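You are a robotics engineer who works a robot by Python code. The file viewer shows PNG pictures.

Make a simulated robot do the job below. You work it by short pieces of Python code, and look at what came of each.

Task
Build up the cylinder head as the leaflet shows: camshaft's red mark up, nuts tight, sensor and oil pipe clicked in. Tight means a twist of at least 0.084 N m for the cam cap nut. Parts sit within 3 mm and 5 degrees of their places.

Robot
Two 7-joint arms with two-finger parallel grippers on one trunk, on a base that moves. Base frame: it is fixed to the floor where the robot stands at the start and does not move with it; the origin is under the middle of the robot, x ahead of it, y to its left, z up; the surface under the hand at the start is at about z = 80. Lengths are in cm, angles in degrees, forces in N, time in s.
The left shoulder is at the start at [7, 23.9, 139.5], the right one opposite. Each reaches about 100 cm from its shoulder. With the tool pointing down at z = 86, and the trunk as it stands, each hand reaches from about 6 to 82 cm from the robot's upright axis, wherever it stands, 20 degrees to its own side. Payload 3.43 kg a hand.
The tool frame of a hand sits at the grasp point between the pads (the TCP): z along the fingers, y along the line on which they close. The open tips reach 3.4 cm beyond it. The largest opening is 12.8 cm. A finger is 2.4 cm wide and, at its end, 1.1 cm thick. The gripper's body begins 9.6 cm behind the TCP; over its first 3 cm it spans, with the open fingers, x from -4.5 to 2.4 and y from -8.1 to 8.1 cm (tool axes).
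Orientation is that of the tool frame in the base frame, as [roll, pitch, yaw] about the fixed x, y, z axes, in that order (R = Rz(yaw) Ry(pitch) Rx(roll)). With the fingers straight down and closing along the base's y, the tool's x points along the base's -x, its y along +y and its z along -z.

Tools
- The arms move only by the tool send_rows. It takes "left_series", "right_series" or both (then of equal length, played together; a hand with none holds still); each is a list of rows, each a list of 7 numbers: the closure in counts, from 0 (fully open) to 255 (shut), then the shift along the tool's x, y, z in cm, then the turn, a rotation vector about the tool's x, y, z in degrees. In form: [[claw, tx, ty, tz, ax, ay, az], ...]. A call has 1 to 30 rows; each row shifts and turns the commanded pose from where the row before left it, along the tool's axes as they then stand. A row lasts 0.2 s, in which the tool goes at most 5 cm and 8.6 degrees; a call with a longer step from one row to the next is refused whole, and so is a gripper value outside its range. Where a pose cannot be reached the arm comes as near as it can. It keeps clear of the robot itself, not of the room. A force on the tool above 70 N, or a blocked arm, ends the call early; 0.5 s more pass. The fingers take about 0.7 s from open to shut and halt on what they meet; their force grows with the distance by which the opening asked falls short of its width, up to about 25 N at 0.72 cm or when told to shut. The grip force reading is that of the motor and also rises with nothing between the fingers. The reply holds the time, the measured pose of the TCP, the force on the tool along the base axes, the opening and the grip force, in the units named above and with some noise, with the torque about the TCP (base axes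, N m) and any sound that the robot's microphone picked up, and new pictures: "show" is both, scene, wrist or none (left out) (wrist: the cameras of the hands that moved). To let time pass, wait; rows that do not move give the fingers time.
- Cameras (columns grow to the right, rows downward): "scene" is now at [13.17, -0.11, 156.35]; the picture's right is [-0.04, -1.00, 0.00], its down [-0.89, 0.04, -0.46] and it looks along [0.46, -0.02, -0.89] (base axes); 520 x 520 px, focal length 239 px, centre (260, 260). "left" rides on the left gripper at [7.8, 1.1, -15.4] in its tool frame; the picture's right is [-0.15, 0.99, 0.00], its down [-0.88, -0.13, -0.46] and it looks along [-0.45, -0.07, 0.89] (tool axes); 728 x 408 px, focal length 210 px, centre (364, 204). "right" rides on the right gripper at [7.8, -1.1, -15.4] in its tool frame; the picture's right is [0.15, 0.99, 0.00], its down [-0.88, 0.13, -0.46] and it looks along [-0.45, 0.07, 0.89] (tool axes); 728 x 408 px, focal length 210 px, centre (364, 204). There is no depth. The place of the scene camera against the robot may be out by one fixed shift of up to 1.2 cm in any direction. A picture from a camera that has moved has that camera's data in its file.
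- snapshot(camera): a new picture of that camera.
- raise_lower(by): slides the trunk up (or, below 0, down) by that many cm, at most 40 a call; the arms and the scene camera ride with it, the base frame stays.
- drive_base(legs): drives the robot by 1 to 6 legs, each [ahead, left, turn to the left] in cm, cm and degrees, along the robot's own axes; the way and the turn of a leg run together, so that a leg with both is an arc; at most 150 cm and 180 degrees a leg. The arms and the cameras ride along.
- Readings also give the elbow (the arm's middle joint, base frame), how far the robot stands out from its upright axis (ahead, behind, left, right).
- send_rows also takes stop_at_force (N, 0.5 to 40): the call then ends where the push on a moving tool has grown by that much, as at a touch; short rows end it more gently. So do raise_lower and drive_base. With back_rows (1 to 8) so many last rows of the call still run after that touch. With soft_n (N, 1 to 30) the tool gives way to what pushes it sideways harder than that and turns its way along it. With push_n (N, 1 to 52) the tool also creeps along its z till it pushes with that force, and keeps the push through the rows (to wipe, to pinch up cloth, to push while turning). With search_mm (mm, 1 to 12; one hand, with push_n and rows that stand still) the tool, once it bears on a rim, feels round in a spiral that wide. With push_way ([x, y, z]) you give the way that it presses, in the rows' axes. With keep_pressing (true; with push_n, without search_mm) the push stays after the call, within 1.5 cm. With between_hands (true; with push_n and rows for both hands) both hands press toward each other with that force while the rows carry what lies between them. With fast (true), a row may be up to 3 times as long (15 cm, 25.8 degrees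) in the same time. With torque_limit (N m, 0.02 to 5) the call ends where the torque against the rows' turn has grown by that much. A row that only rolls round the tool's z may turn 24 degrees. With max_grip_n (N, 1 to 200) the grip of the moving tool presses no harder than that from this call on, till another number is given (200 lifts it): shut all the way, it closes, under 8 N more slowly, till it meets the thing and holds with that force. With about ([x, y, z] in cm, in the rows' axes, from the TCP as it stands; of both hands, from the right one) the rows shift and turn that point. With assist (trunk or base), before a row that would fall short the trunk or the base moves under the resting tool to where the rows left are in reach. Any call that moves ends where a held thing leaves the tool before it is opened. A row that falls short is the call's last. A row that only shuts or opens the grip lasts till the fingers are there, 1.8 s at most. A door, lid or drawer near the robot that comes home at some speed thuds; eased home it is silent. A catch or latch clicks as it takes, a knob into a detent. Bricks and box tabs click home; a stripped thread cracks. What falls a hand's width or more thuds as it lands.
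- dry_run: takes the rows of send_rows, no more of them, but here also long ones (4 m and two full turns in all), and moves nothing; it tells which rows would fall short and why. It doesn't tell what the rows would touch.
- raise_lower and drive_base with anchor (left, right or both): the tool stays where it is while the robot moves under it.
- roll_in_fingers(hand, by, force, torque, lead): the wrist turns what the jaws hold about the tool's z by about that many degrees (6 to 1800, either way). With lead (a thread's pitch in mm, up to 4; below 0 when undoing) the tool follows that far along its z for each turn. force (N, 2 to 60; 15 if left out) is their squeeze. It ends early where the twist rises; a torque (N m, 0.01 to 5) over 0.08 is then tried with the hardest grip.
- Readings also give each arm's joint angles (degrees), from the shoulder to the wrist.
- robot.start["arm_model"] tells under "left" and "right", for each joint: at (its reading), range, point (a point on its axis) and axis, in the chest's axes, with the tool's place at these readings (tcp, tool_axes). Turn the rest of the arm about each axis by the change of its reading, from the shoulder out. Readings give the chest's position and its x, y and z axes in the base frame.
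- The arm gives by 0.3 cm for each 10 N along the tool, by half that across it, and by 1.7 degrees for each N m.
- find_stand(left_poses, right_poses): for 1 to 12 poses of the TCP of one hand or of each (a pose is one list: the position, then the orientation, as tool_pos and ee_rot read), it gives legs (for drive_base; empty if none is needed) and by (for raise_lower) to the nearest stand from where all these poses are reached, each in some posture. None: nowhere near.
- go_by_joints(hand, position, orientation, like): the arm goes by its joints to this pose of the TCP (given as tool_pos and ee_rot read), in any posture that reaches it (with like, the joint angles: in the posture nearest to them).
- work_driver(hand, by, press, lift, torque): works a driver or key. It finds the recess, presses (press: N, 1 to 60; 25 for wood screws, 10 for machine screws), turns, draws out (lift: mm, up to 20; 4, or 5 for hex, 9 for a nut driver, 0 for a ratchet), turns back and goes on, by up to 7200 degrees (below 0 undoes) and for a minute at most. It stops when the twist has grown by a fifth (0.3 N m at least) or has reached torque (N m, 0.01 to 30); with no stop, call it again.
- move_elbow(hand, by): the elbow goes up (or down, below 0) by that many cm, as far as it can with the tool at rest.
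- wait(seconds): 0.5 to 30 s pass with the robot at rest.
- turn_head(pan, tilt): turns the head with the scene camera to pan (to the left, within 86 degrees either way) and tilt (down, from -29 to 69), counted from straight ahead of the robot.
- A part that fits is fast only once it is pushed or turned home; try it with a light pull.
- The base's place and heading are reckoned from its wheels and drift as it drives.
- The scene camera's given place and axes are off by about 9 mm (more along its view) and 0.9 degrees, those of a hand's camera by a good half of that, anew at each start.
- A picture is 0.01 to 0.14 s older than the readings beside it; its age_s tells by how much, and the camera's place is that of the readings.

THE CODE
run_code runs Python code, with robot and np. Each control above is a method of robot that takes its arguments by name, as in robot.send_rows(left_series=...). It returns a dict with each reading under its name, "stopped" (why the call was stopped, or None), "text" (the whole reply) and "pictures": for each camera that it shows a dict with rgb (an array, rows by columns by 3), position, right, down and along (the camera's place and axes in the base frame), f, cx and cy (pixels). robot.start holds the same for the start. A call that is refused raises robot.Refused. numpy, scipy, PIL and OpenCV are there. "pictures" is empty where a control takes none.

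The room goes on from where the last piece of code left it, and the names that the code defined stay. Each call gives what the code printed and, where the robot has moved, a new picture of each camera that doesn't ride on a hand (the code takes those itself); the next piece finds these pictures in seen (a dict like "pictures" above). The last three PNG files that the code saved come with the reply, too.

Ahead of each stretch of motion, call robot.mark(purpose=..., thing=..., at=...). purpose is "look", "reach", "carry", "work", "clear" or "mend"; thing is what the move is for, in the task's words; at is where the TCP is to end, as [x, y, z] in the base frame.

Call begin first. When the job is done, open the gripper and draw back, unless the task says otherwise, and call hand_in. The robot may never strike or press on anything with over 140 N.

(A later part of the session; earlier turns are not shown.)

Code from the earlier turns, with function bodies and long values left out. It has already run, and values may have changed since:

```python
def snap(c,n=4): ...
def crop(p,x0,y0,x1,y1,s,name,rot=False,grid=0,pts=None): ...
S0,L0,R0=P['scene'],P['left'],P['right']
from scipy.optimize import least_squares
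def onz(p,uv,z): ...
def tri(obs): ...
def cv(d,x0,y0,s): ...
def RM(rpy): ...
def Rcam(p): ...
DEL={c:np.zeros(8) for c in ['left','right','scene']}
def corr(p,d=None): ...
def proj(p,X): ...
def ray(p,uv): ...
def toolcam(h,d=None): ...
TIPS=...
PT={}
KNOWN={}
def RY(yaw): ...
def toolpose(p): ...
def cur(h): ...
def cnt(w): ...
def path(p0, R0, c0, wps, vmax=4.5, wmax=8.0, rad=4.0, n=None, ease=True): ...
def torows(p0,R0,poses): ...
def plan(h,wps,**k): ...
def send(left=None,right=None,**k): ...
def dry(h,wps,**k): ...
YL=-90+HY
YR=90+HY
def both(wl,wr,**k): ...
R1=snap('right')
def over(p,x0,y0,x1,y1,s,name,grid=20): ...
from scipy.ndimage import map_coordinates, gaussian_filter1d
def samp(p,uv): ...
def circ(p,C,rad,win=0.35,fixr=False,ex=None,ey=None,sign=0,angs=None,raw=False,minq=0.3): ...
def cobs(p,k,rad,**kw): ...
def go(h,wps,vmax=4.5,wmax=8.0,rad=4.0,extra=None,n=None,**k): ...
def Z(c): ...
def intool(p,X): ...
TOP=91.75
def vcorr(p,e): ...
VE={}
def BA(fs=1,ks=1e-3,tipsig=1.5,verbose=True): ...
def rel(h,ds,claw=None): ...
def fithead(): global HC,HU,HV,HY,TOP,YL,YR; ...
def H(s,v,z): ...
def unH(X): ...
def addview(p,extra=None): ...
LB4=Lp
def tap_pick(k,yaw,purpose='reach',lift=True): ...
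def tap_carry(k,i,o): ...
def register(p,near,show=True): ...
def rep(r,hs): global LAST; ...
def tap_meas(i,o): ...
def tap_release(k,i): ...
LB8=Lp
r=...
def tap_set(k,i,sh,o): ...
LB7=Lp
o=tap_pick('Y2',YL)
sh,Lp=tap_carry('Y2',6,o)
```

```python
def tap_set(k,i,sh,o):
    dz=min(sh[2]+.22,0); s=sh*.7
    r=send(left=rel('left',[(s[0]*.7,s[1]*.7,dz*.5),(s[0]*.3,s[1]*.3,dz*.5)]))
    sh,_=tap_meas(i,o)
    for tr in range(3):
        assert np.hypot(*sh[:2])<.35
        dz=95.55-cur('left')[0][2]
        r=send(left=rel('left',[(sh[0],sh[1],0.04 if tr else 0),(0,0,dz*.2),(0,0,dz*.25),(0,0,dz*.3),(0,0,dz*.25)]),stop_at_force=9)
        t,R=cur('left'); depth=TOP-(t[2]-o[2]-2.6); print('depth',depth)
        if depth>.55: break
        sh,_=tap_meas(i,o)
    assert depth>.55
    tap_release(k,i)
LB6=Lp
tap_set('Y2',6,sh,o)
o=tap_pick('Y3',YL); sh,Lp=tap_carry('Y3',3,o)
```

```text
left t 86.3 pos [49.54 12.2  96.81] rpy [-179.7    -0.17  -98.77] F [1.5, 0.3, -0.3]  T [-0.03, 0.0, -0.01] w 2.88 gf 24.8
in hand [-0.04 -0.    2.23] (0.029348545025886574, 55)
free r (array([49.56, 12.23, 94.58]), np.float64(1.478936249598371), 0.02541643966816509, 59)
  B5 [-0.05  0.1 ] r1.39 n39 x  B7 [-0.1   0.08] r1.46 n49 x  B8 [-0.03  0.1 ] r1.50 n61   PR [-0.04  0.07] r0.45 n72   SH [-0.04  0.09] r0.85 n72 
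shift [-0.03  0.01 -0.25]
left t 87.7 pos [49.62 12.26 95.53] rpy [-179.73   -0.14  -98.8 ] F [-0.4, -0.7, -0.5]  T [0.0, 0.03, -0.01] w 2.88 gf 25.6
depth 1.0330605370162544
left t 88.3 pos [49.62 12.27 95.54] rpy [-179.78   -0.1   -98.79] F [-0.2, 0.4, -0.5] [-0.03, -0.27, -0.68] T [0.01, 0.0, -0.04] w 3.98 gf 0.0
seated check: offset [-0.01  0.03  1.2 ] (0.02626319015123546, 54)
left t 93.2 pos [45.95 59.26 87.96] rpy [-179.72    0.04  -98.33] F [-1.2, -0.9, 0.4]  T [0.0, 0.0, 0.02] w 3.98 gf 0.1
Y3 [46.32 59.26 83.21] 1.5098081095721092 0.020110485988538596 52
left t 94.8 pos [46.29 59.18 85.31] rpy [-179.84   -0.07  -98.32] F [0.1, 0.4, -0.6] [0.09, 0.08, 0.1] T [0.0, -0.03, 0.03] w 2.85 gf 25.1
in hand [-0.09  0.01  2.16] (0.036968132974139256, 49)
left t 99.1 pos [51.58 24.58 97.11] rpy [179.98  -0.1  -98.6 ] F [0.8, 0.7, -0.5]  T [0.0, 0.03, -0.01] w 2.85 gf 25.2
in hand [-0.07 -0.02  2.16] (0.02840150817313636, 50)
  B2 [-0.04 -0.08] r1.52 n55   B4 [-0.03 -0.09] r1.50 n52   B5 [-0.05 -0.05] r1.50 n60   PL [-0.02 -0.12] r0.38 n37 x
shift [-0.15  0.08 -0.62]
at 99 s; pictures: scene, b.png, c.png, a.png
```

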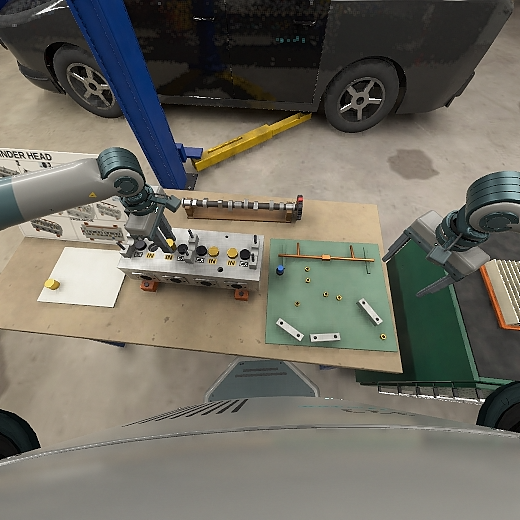

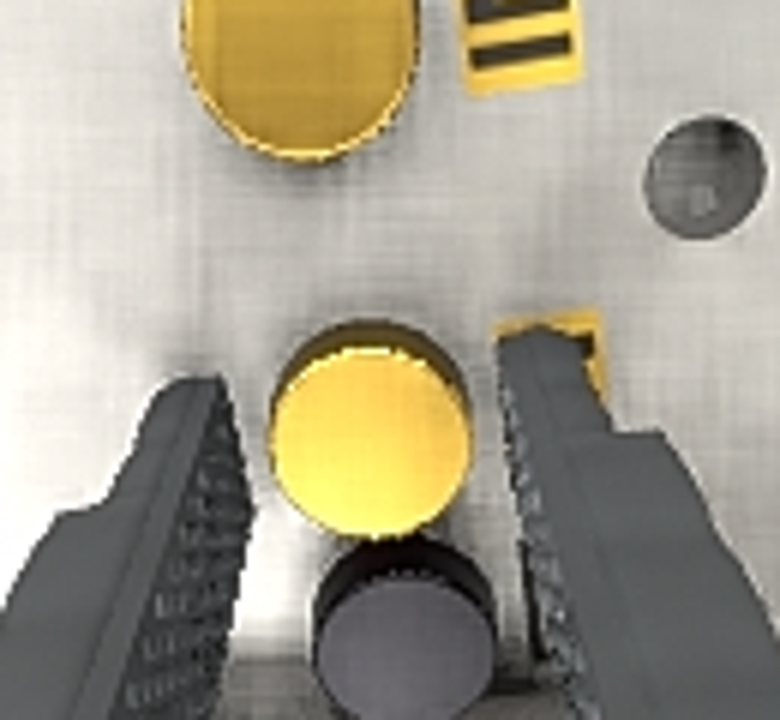

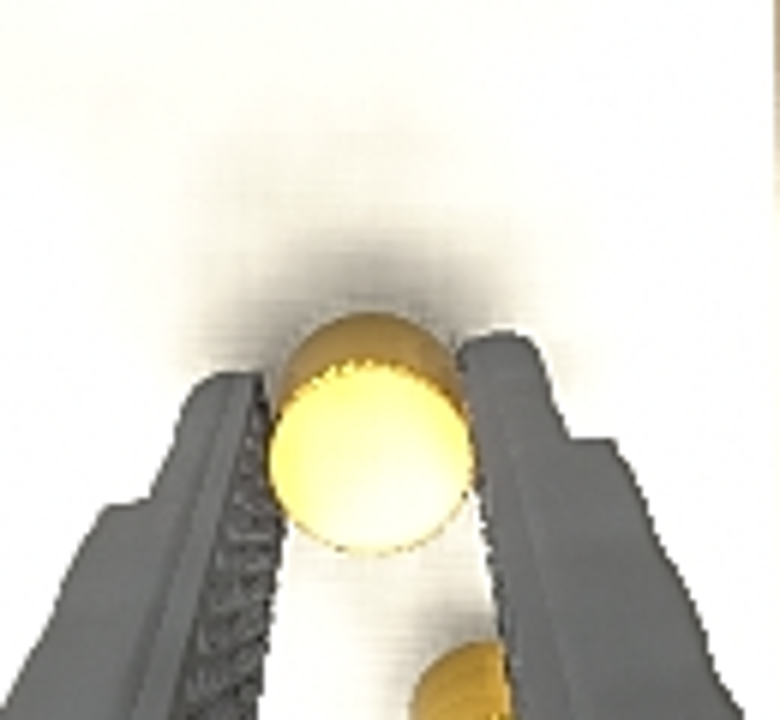

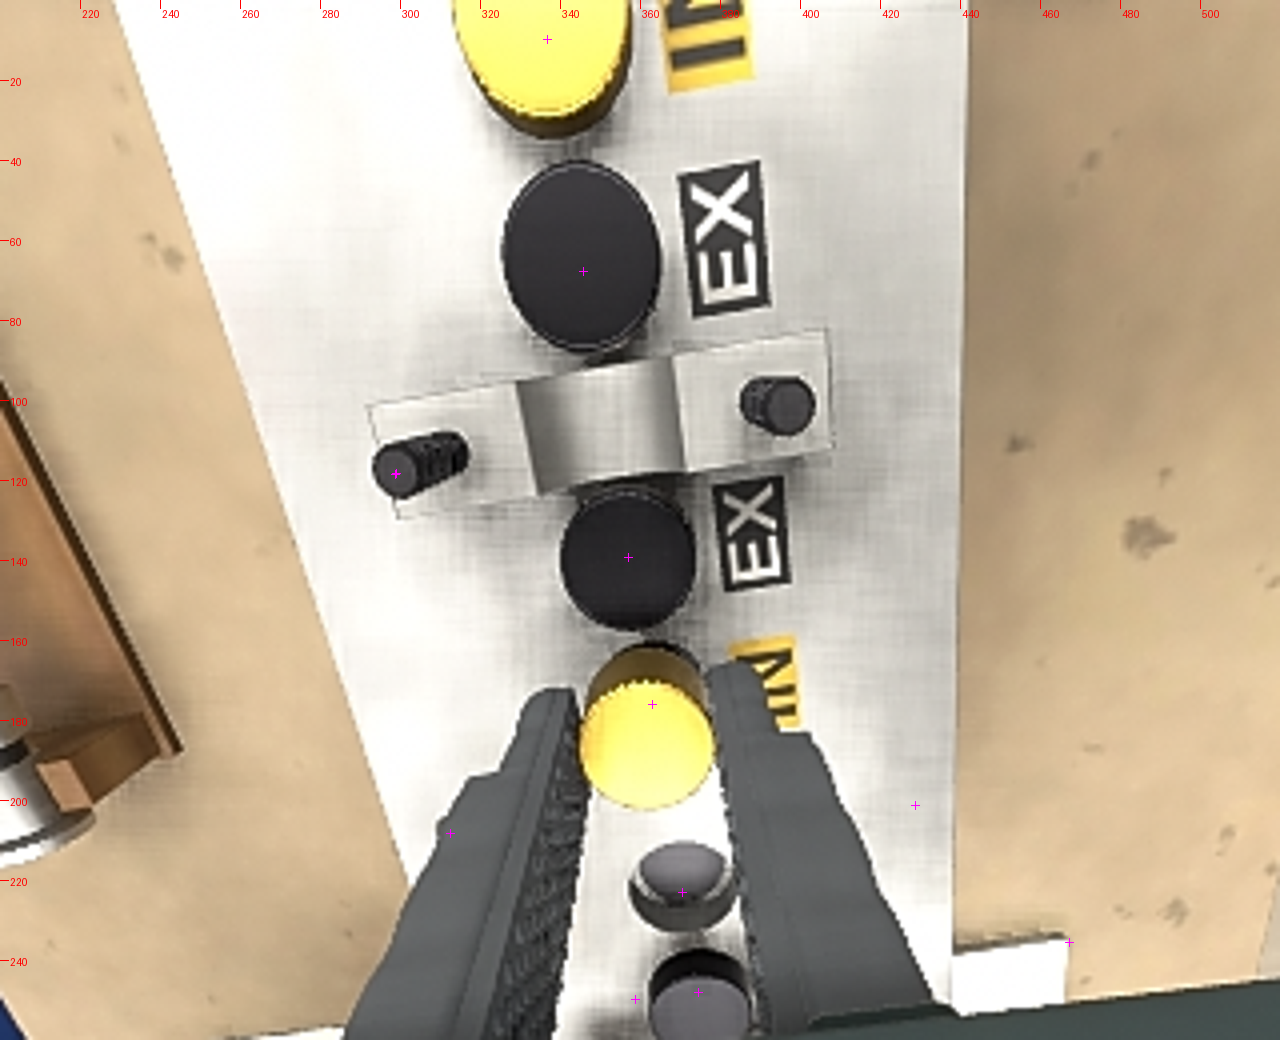

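```python
LB3=Lp
print(addview(Lp,cv(dict(sFM=(395,469),sNM=(790,405),wNR=(1065,938)),200,0,4)))
tap_set('Y3',3,sh,o)
o=tap_pick('Y4',YL); sh,Lp=tap_carry('Y4',2,o); LB2=Lp
tap_set('Y4',2,sh,o)
Sx=snap('scene',8); crop(Sx,170,180,320,240,10,'c.png',grid=10)
```

```text
['B2', 'sFM', 'sNM', 'wNR']
left t 99.9 pos [51.44 24.82 96.86] rpy [179.98  -0.05 -98.62] F [1.1, 0.5, -0.3]  T [0.0, 0.0, -0.02] w 2.85 gf 24.7
in hand [-0.07 -0.    2.16] (0.034262441539355315, 47)
free r (array([51.45, 24.89, 94.7 ]), np.float64(1.4793395374092886), 0.03166723218788636, 53)
  B2 [-0.11  0.07] r1.52 n66   B4 [-0.11  0.02] r1.51 n54   B5 [-0.14  0.02] r1.51 n61   PL [-0.11  0.04] r0.44 n38 x
shift [-0.07 -0.04 -0.37]
left t 101.3 pos [51.45 24.73 95.61] rpy [179.98   0.1  -98.7 ] F [-0.3, 1.8, -0.9]  T [0.07, -0.01, -0.01] w 2.85 gf 25.2
depth 0.8748366906252016
left t 101.8 pos [51.42 24.67 95.43] rpy [179.84   0.08 -98.72] F [0.4, 0.1, 0.0] [0.32, 0.37, -0.08] T [0.01, 0.0, 0.02] w 3.97 gf 0.1
seated check: offset [ 0.03 -0.03  1.2 ] (0.02824578342431716, 55)
left t 106.2 pos [46.03 65.55 88.05] rpy [179.91   0.06 -98.63] F [-0.1, 0.6, -0.3]  T [0.0, -0.02, 0.02] w 3.97 gf 0.1
Y4 [46.01 65.57 83.21] 1.4928289853825407 0.01906650730321524 59
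left t 107.9 pos [46.13 65.59 85.4 ] rpy [179.94   0.02 -98.6 ] F [-0.4, -0.3, 1.0] [0.28, 0.16, 0.2] T [0.03, -0.02, -0.01] w 2.86 gf 25.1
in hand [0.02 0.02 2.25] (0.030896442812415548, 45)
left t 112.0 pos [52.32 30.14 97.45] rpy [-179.73   -0.41  -98.43] F [0.9, 0.5, -0.9]  T [-0.03, -0.03, 0.03] w 2.86 gf 25.2
in hand [0.06 0.01 2.25] (0.019322338536616468, 53)
  B1 [ 0.04 -0.13] r1.39 n46 x  B3 [-0.05 -0.14] r1.45 n52   B4 [ 0.05 -0.11] r1.51 n52   PL [ 0.02 -0.1 ] r0.45 n72 
shift [ 0.01  0.18 -0.87]
left t 113.6 pos [52.42 30.47 96.83] rpy [-179.92    0.16  -98.54] F [0.4, 0.4, -1.0]  T [0.02, -0.01, 0.01] w 2.86 gf 25.0
in hand [0.05 0.02 2.25] (0.01559641395369571, 55)
free r (array([52.41, 30.43, 94.58]), np.float64(1.4804484085525687), 0.022275428406437148, 56)
  B1 [0.09 0.1 ] r1.40 n55 x  B3 [0.01 0.01] r1.46 n53 x  B4 [0.06 0.05] r1.52 n58   PL [0.09 0.05] r0.46 n72 
shift [-0.   -0.04 -0.26]
left t 115.0 pos [52.3  30.46 95.5 ] rpy [-179.91    0.13  -98.6 ] F [-0.2, -0.6, 0.1]  T [-0.04, 0.01, 0.03] w 2.86 gf 25.3
depth 1.0766588650127318
left t 115.5 pos [52.32 30.46 95.5 ] rpy [-179.91    0.11  -98.56] F [0.2, 0.4, 1.5] [0.2, 0.27, 1.51] T [-0.01, -0.02, 0.0] w 3.98 gf 0.1
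seated check: offset [0.04 0.02 1.2 ] (0.0236890880912215, 64)
at 116 s; pictures: scene, a.png, b.png, c.png
```

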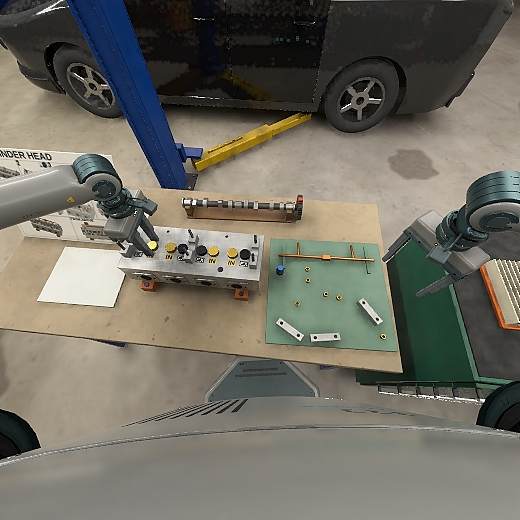

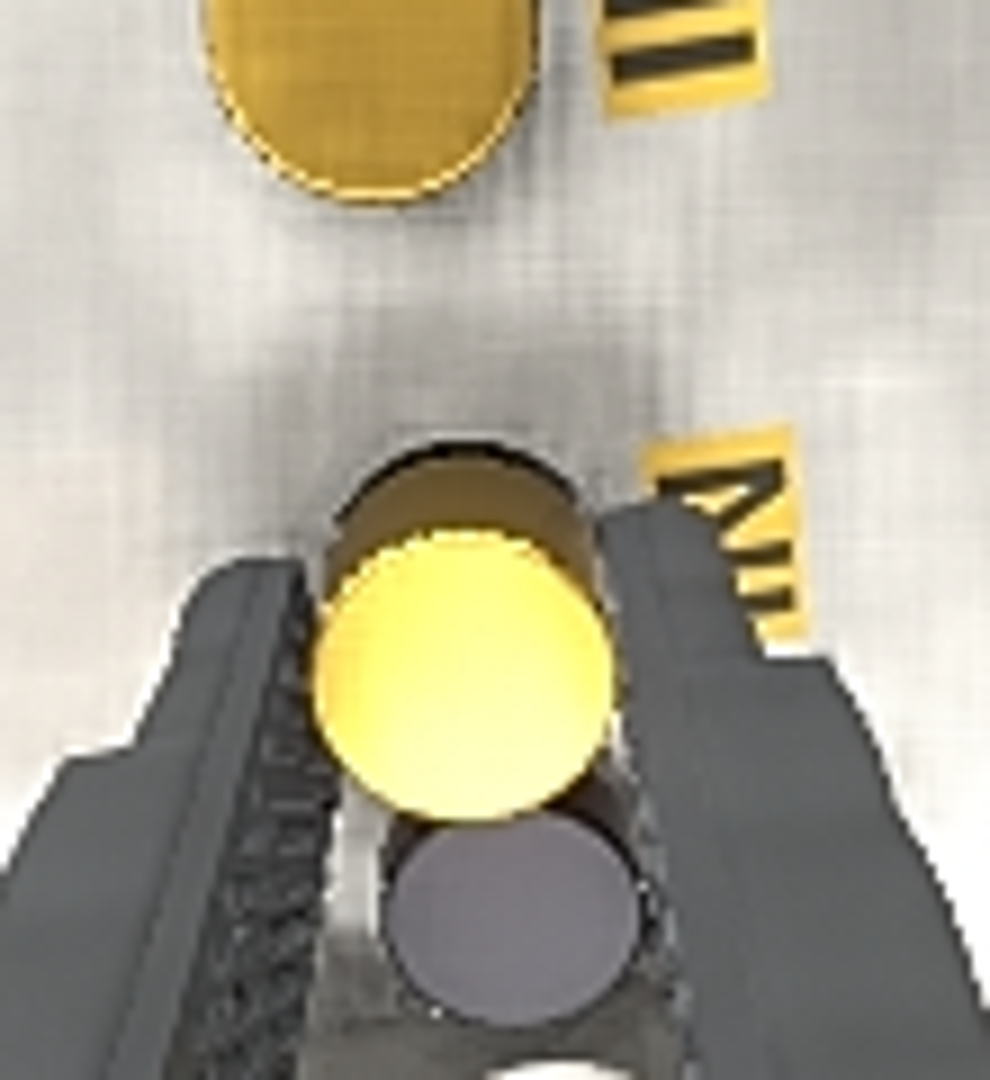

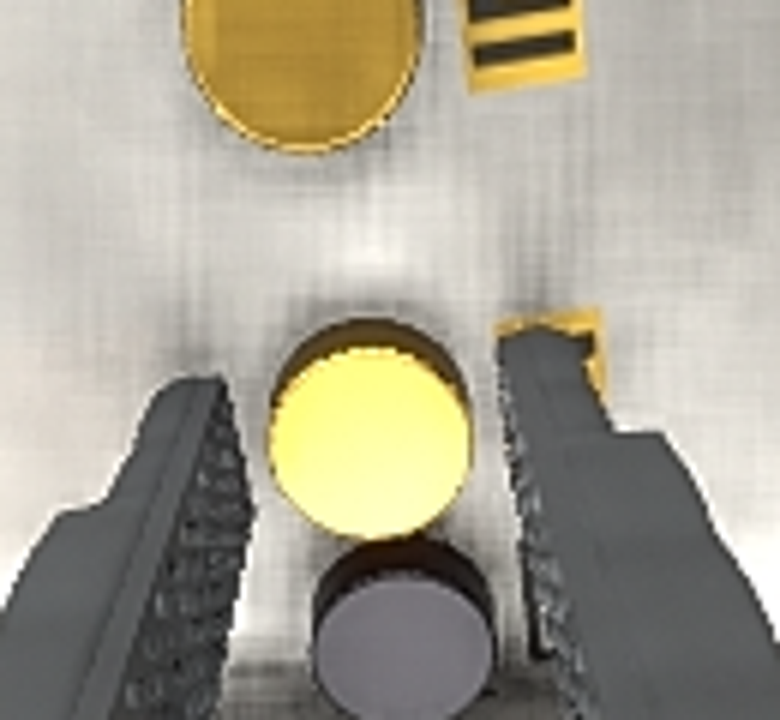

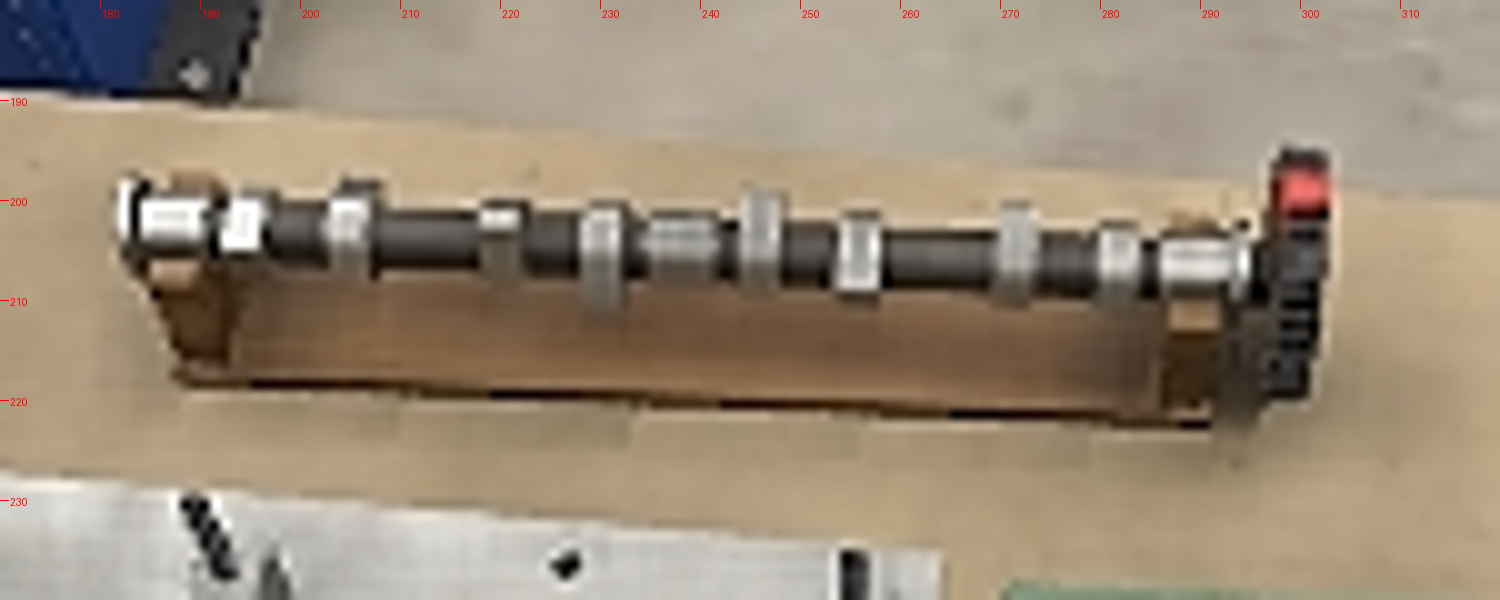

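```python
DEL_old={k:v.copy() for k,v in DEL.items()}; PT_old={k:v.copy() for k,v in PT.items()}
r0=BA(verbose=False); print(r0.cost,DEL,PT['B4'])
KNOWN['B4']=(np.array([51,21,92.05]),np.array([50,50,.02]))
BA(fs=2); fithead()
for h in TIPS: print('tips',h,(proj(toolcam(h),[a for a,b in TIPS[h]])-np.array([b for a,b in TIPS[h]])).ravel())
print({k:unH(PT[k]) for k in ['SH','PL','PR','cNL','cNR','cFR','cFL','sFM','sNM','sFR','sNR']}, PT['gFL'],PT['wNR'])
crop(L0,120,190,330,250,7,'a.png',grid=10); crop(R0,280,210,470,285,8,'b.png',grid=10); crop(R1,555,80,728,215,8,'c.png',grid=10)
```

```text
71.95935435645805 {'left': array([ 0.1 ,  0.39,  1.16, -0.32,  0.26,  0.21,  0.05, -0.  ]), 'right': array([ 0.38, -0.18, -0.36,  0.18, -0.04,  0.09, -0.44, -0.  ]), 'scene': array([-0.09, -0.42,  2.95, -0.49, -0.41,  0.29,  0.25, -0.  ])} [50.99 21.23 91.77]
cost 74.13950475860342 561
left [ 0.1   0.47  0.93 -0.35  0.26  0.22  0.05  0.  ]
right [ 0.38 -0.12 -0.54  0.15 -0.04  0.11 -0.55 -0.  ]
scene [-0.07 -0.49  2.77 -0.46 -0.42  0.3   0.22 -0.  ]
left rms 0.14 [ 0.   -0.03  0.03 -0.05  0.02 -0.01] {}
right rms 0.16 [ 0.02  0.01  0.03  0.   -0.01 -0.04] {}
scene rms 0.14 [ 0.  0. -0.  0.  0. -0.] {}
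left rms 0.14 [ 0.03 -0.04 -0.01  0.01 -0.04 -0.02] {}
right rms 0.12 [-0.    0.   -0.    0.01  0.01  0.03] {}
left rms 0.14 [-0.02  0.   -0.04 -0.07 -0.   -0.02] {}
left rms 0.09 [-0.11  0.03 -0.02  0.01  0.03 -0.03] {}
left rms 0.03 [ 0.08  0.05  0.03  0.01 -0.02  0.01] {}
left rms 0.15 [ 0.05 -0.03  0.03 -0.04 -0.02 -0.01] {}
left rms 0.12 [-0.12 -0.03 -0.04  0.03  0.04  0.02] {}
left rms 0.18 [0.02 0.05 0.05 0.1  0.07 0.05] {}
head [50.53 18.44 -8.59] 92.03623319119103 [-0.    0.01 -0.02 -0.01 -0.02 -0.   -0.03 -0.   -0.02  0.01 -0.01  0.01 -0.01  0.02 -0.02 -0.01  0.06 -0.02  0.08  0.  ]
tips left [ 1.11 -1.22  1.88  0.51 -1.09  0.1  -1.16 -0.7 ]
tips right [ 1.16 -1.06  0.66  0.31 -0.54 -1.77 -1.88 -0.12]
{'SH': array([-9.21, -5.18, 92.03]), 'PL': array([ 9.21,  5.94, 92.04]), 'PR': array([-9.22,  5.92, 92.04]), 'cNL': array([20.47, -7.46, 92.03]), 'cNR': array([-20.47,  -7.41,  92.03]), 'cFR': array([-20.46,   7.46,  92.03]), 'cFL': array([20.48,  7.53, 91.99]), 'sFM': array([-0.04,  2.95, 98.57]), 'sNM': array([-0.05, -2.88, 98.56]), 'sFR': array([-18.4 ,   2.93,  98.57]), 'sNR': array([-18.4 ,  -2.85,  98.56])} [60.8  -5.53 80.73] [38.   44.98 80.88]
at 116 s; pictures: a.png, b.png, c.png
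```

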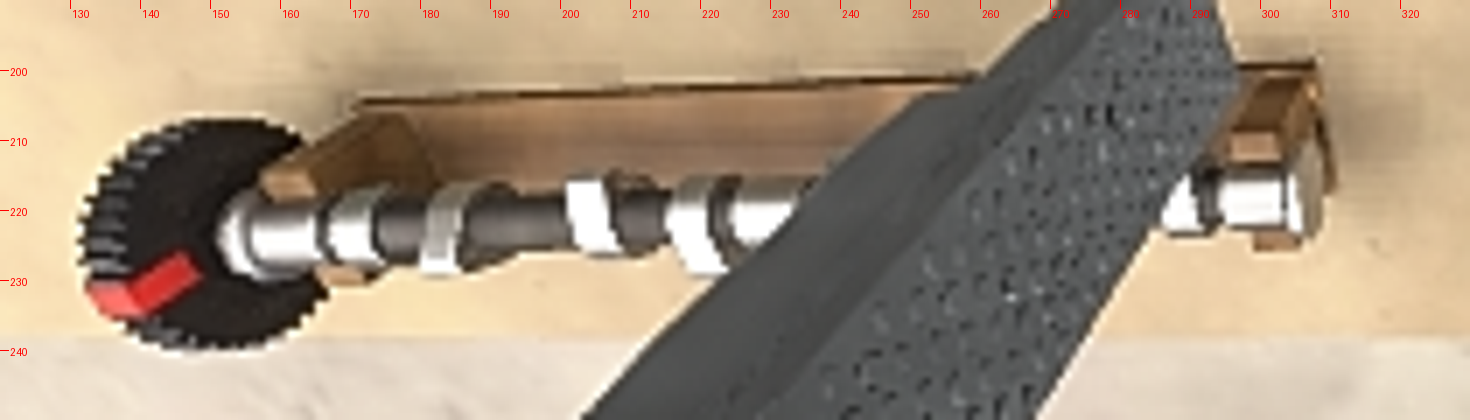

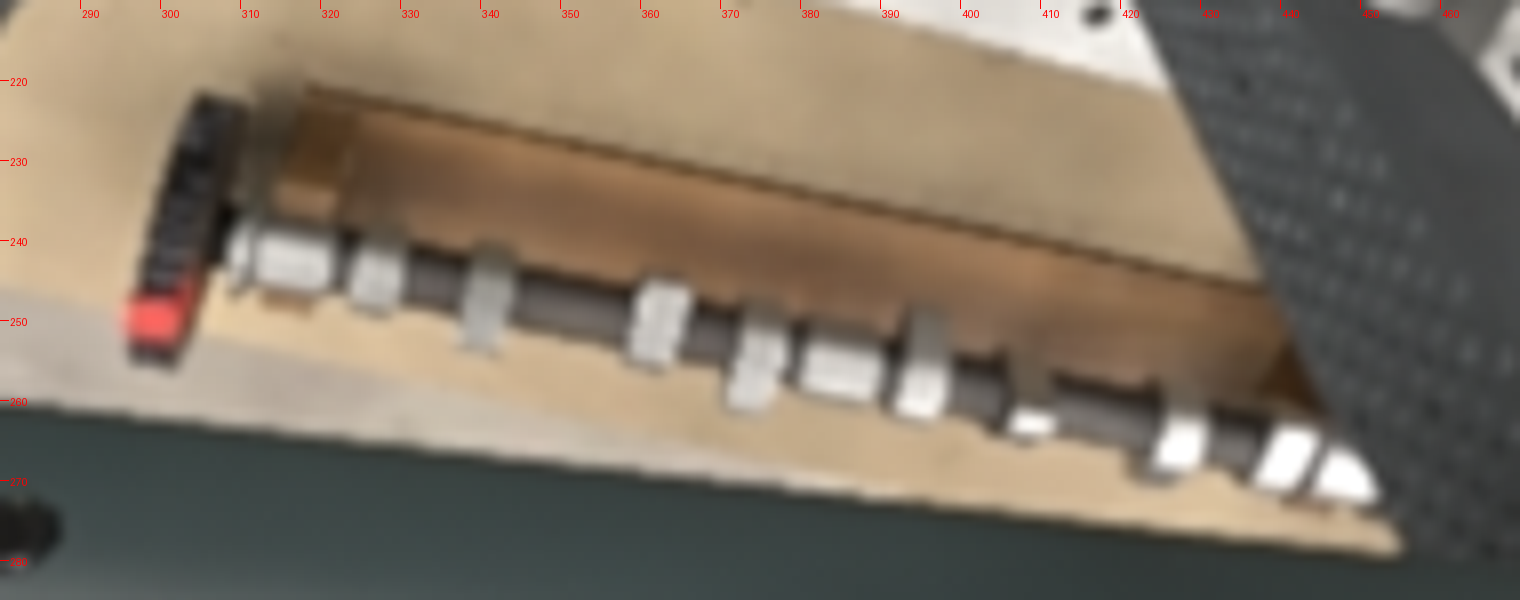

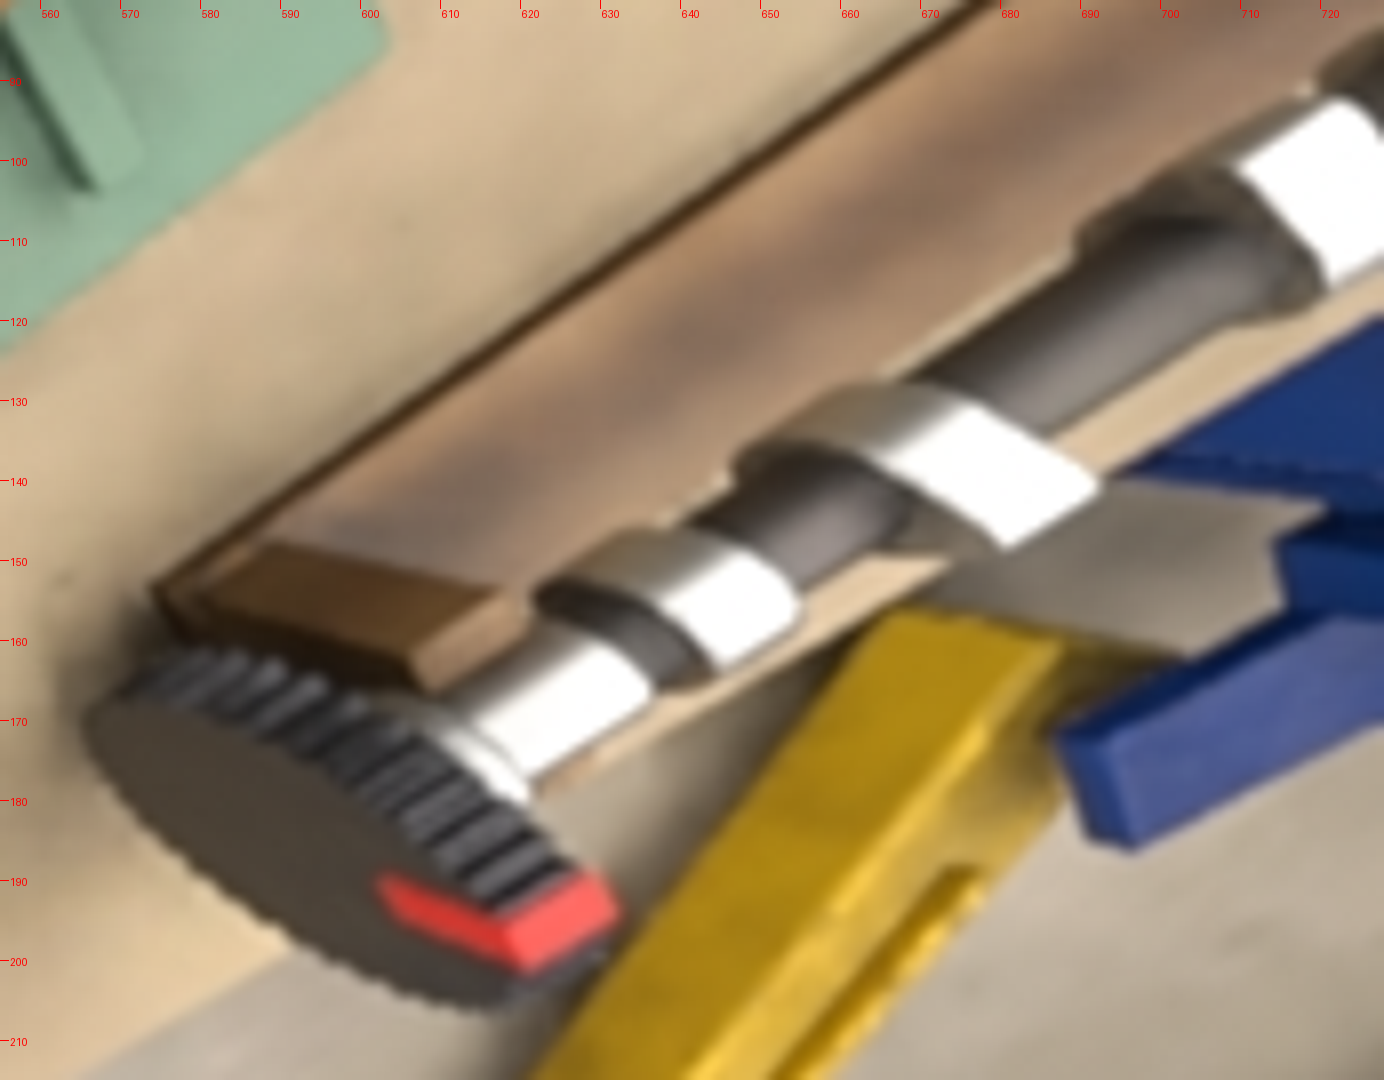

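```python
def CC(p): return corr(vcorr(p,VE[id(p)])) if id(p) in VE else corr(p)
def T(name,*a):
    X,e=tri([(CC(p),(x0+uv[0]/s,y0+uv[1]/s)) for (p,x0,y0,s),uv in a]); print(name,X,np.ravel(e)); return X
cL=(L0,120,190,7);cR=(R0,280,210,8);cR1=(R1,555,80,8);cS=(Sx,170,180,10);c4=(LB4,200,0,4)
red=T('red',(cL,(115,299)),(cR,(153,320)),(cR1,(558,922)),(cS,(1303,190)))
j1=T('jg',(cL,(295,235)),(cR,(297,254)),(cS,(1197,266)))
j2=T('jm',(cR,(841,366)),(cS,(680,245)))
j3=T('je',(cL,(1258,200)),(cS,(178,226)))
ax=(j1-j3)/np.linalg.norm(j1-j3); print(ax,np.linalg.norm(j1-j3),np.degrees(np.arctan2(-ax[0],ax[1])))
d=red-j1; print(d@ax,d-(d@ax)*ax)
crop(LB6,0,100,300,330,5,'a.png',grid=20); crop(LB3,0,60,300,300,5,'b.png',grid=20); crop(LB8,0,60,300,330,4,'c.png',grid=20)
```

```text
red [ 70.39 -16.26  89.97] [ 0.01  0.27  0.16 -0.18  0.01 -0.52  0.24 -0.11]
jg [ 70.46 -12.85  86.13] [ 0.12 -0.38 -0.42  0.16 -0.22 -0.12]
jm [72.43  5.56 86.09] [ 0.   -0.16 -0.02 -0.12]
je [74.37 23.74 86.11] [ 0.12 -0.5   0.09 -0.37]
[-0.11 -0.99  0.  ] 36.795289654608005 173.9058567070021
3.4030248286671427 [ 0.29 -0.03  3.84]
at 116 s; pictures: a.png, b.png, c.png
```

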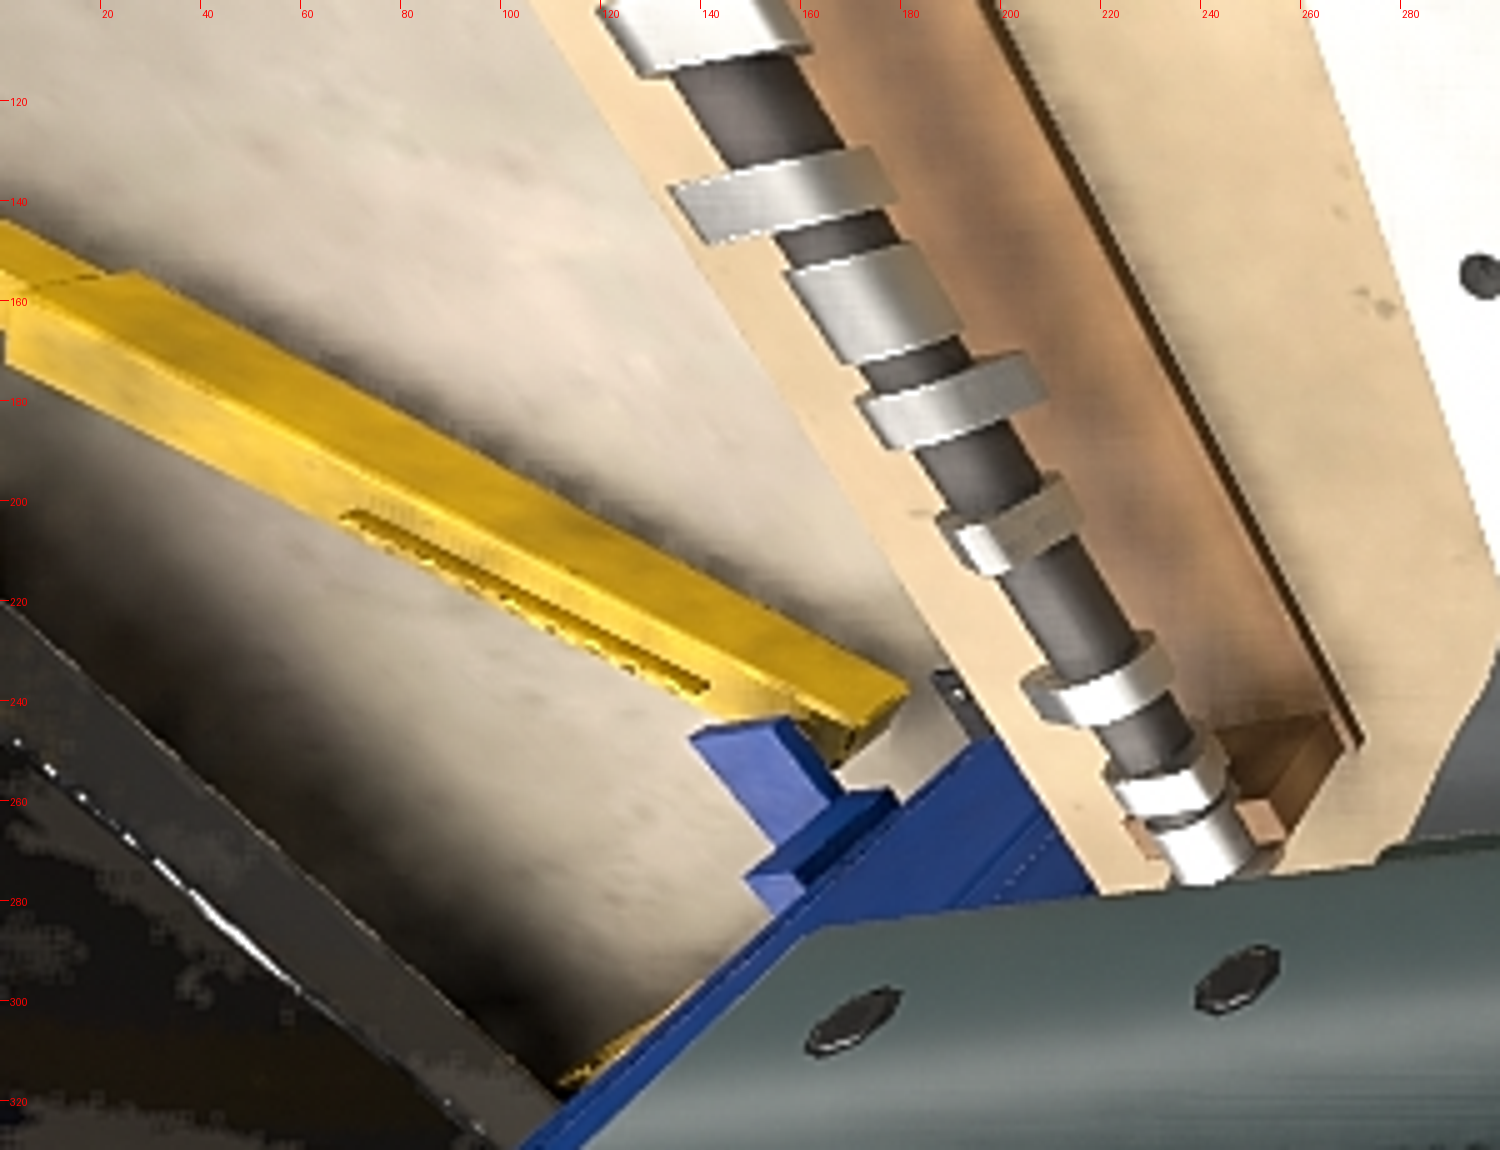

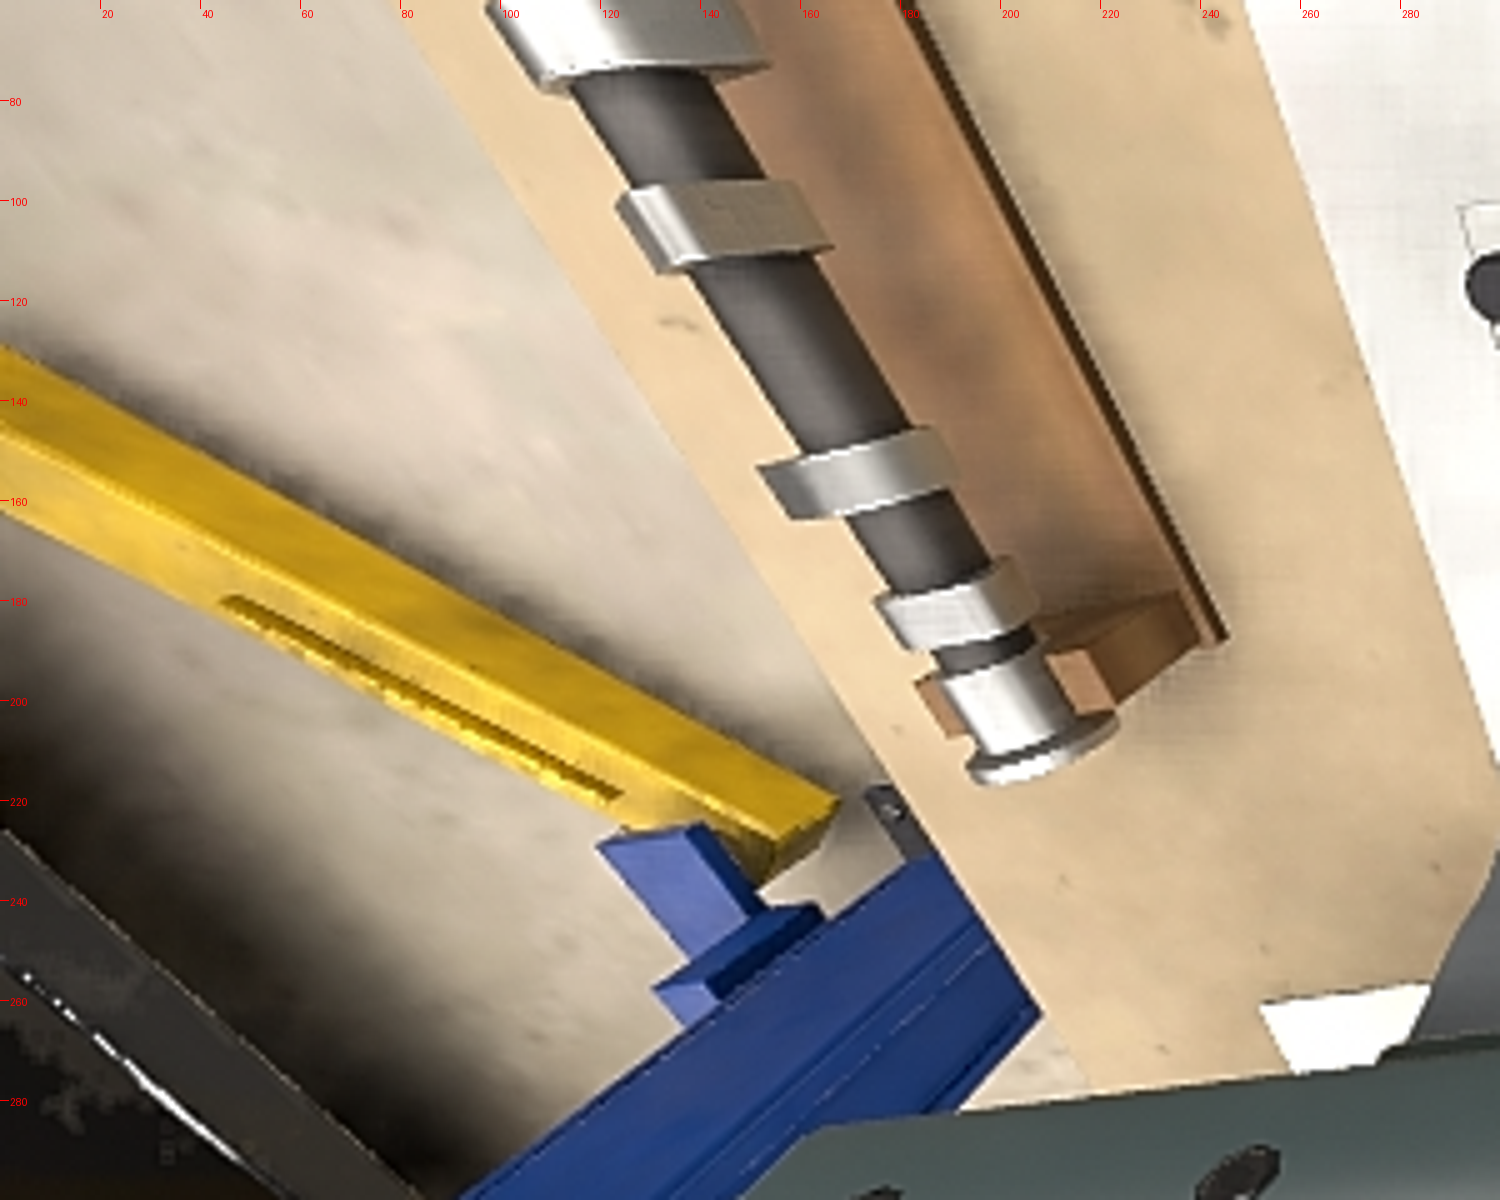

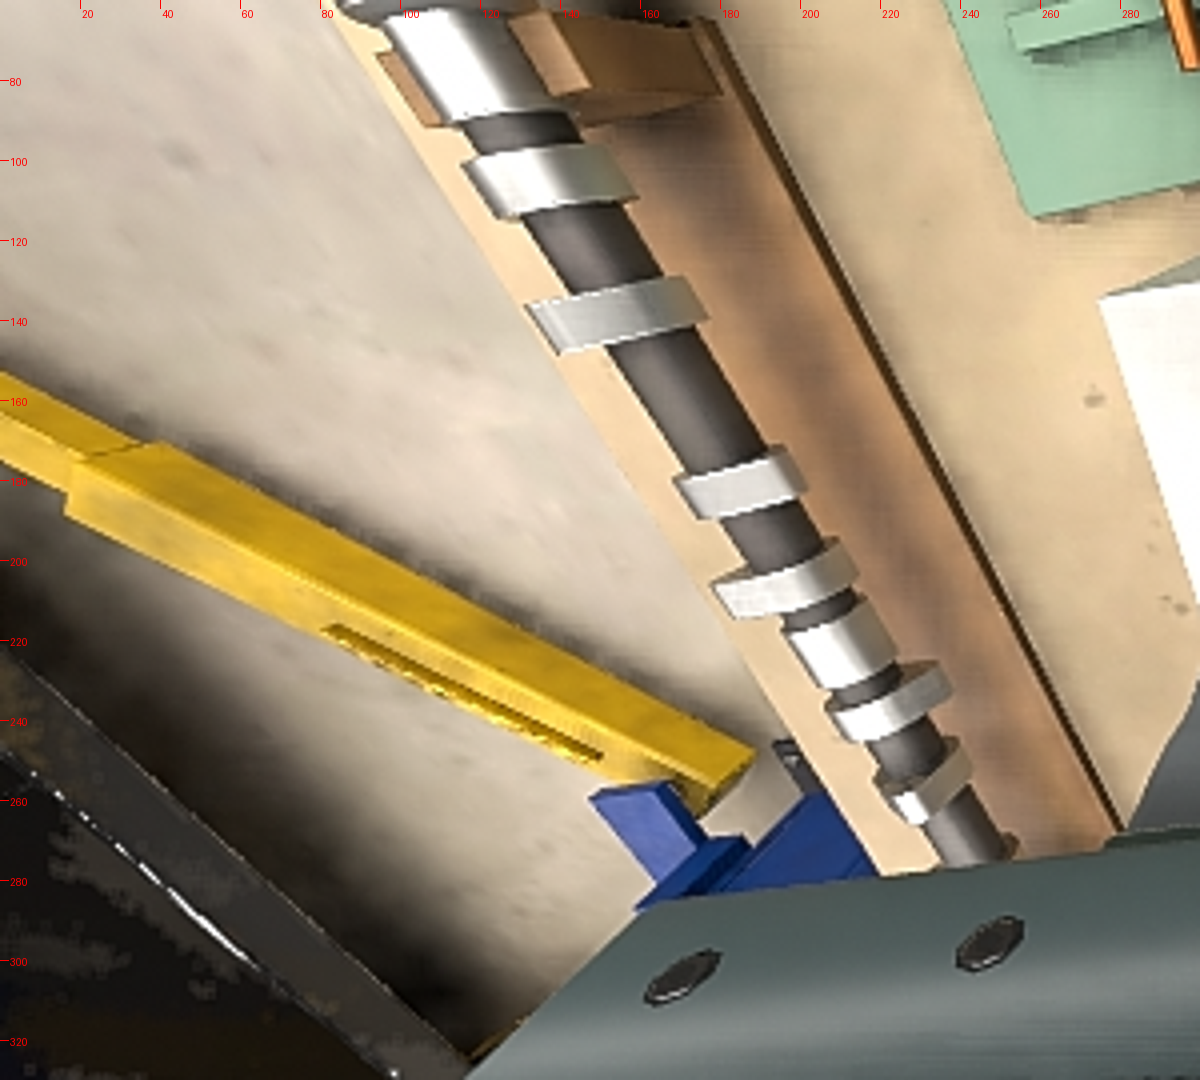

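```python
def edge_prof(p,q,A,B,n=41):
    X=A[None]+np.linspace(0,1,n)[:,None]*(B-A)[None]; I=samp(p,proj(q,X)); g=np.linalg.norm(gaussian_filter1d(I,1.5,axis=0,order=1,mode='nearest'),axis=1)
    j=g[2:-2].argmax()+2; w=np.clip(g[max(j-5,0):j+6]-.5*g[j],0,None); return (w[:,None]*X[max(j-5,0):j+6]).sum(0)/w.sum(),g[j]
def sil(p,q,C,a,rad,win=.45):
    # silhouette rays of a cylinder at axis point C
    v=C-q['position']; n=np.cross(a,v); n/=np.linalg.norm(n); out=[]
    for sg in (1,-1):
        X,g=edge_prof(p,q,C+sg*n*(rad-win),C+sg*n*(rad+win)); d=X-q['position']; out.append((q['position'],d/np.linalg.norm(d),sg,g))
    return out
def fitaxis(obs,C0,a0,r0,fixr=False,prior=None):
    e1=np.cross(a0,[0,0,1.]); e1/=np.linalg.norm(e1); e2=np.cross(e1,a0)
    def un(x):
        a=a0+x[2]*e1+x[3]*e2; return C0+x[0]*e1+x[1]*e2,a/np.linalg.norm(a),(r0 if fixr else x[4])
    def f(x):
        C,a,r=un(x); out=[]
        for o,d,sg,g in obs:
            n=np.cross(a,d);n/=np.linalg.norm(n); out.append((o-C)@n-sg*r)
        if prior is not None: out+=list(x[:4]*prior)
        return np.array(out)
    s=least_squares(f,[0,0,0,0,r0],loss='cauchy',f_scale=.04); return (*un(s.x),np.median(np.abs(f(s.x))))
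Cc=(j1+j3)/2; ca=ax.copy(); cr=1.0
for it in range(3):
    obs=[]
    for p in [L0,R0,R1,Sx,LB6,LB3,LB8,LB4,LB7,LB2]:
        q=CC(p)
        for s in [-13.8,-10,-9.2,-8.4,-4.6,4.6,8.4,9.2,10,13.8]:
            uv=proj(q,Cc+s*ca)
            if p['cam']!='scene' and not(25<uv[0]<705 and 25<uv[1]<268): continue
            if p is L0 and s<0: continue
            obs+=sil(p,q,Cc+s*ca,ca,cr)
    Cc,ca,cr,e=fitaxis(obs,Cc,ca,cr); print(len(obs),Cc,ca.round(4).tolist(),cr,e)
def onplane(q,uv,P0,n):
    o,d=ray(q,uv); return o+d*((P0-o)@n)/(d@n)
side=np.cross([0,0,1.],ca)
for (p,x0,y0,s),sp,uvs in [(cR1,22.55,[(388,897),(512,945),(84,725),(500,1012),(300,690)]),(cL,21.05,[(190,263),(135,304)])]:
    for uv in uvs:
        X=onplane(CC(p),(x0+uv[0]/s,y0+uv[1]/s),Cc+sp*ca,ca)-Cc; print(p['cam'],X@side,X[2],np.hypot(X@side,X[2]),np.degrees(np.arctan2(X@side,X[2])))
d=red-Cc; print('red',d@ca,d@side,d[2],np.degrees(np.arctan2(d@side,d[2])),side)
CY=np.degrees(np.arctan2(ca[1],ca[0])); print(CY)
G=Cc+8.6*ca
dry('left',[(cur('left')[0]+[0,0,9],RY(YL)),((66,5,104),RY(CY)),(G+[0,0,8],RY(CY)),(G+[0,0,1.9],RY(CY)),(G+[0,0,9],RY(CY)),(G+[-4,2,21],RY(CY)),((60,8,108),RY(CY+60)),((55,18,108),RY(CY+120)),(H(8.6,0,108),RY(YR)),(H(8.6,0,96.9),RY(YR))])
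```

```text
136 [73.12  5.37 84.99] [-0.1334, -0.9905, 0.0329] 1.1450905559909847 0.032899103247211015
146 [73.02  5.39 85.1 ] [-0.1243, -0.992, 0.0236] 1.1438645589605225 0.044220069001385975
144 [73.17  5.37 84.92] [-0.139, -0.9895, 0.0397] 1.1499274252832368 0.04538134334982513
right 0.5288477207375315 2.5985789191351927 2.651846962157339 11.503405860378878
right 0.6655154856583384 4.738295591718156 4.784804695716092 7.995155631929748
right -2.1397464321658632 -2.954023369107304 3.6475702678904773 -144.08231184520776
right 3.301890373117554 3.8115916640557117 5.042887173989258 40.90159820114835
right -5.541517303675482 2.962498178771483 6.283693936384803 -61.871015675578874
left 0.053989529405706074 2.936236417051461 2.93673273658068 1.0533973385335378
left 0.23289227455388595 5.281103206338557 5.286235890266936 2.5250603798629467
red 21.984667979979715 0.2524467819615922 5.047744870722497 2.8630793472489167 [ 0.99 -0.14  0.  ]
-97.99673465481699
every row is in reach
at 116 s; pictures: scene
```

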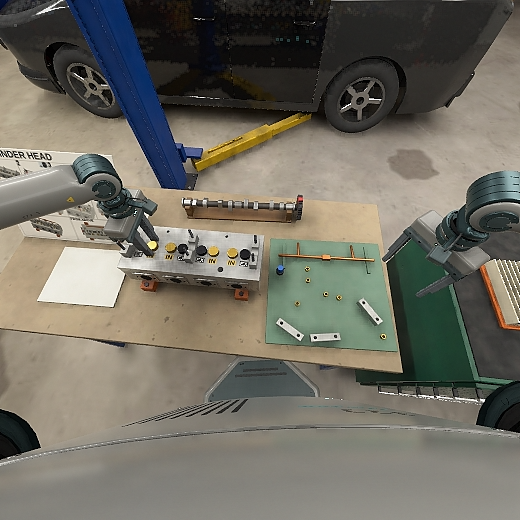

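```python
G=(j1+j3)/2+8.6*ax; p0,_=cur('left')
robot.mark(purpose='reach',thing='camshaft',at=[G[0],G[1],87.8])
r=go('left',[((p0[0],p0[1],104.5),None,None),((66,7,104),RY(-96.1),cnt(4.5)),((G[0],G[1],95),None,None)],rad=5)
LC=snap('left',6); crop(LC,200,0,520,290,4.5,'a.png',grid=20); print(r['left_joint angles'],r['chest position'])
```

```text
left t 118.7 pos [71.57 -2.95 95.07] rpy [179.83  -0.25 -95.98] F [-0.2, 0.3, 0.4]  T [-0.01, 0.0, 0.02] w 4.5 gf 0.1
[69.7, -0.3, -82.6, 48.9, -110.1, 82.0, -46.6] [0.51, -0.25, 139.11]
at 119 s; pictures: scene, a.png
```

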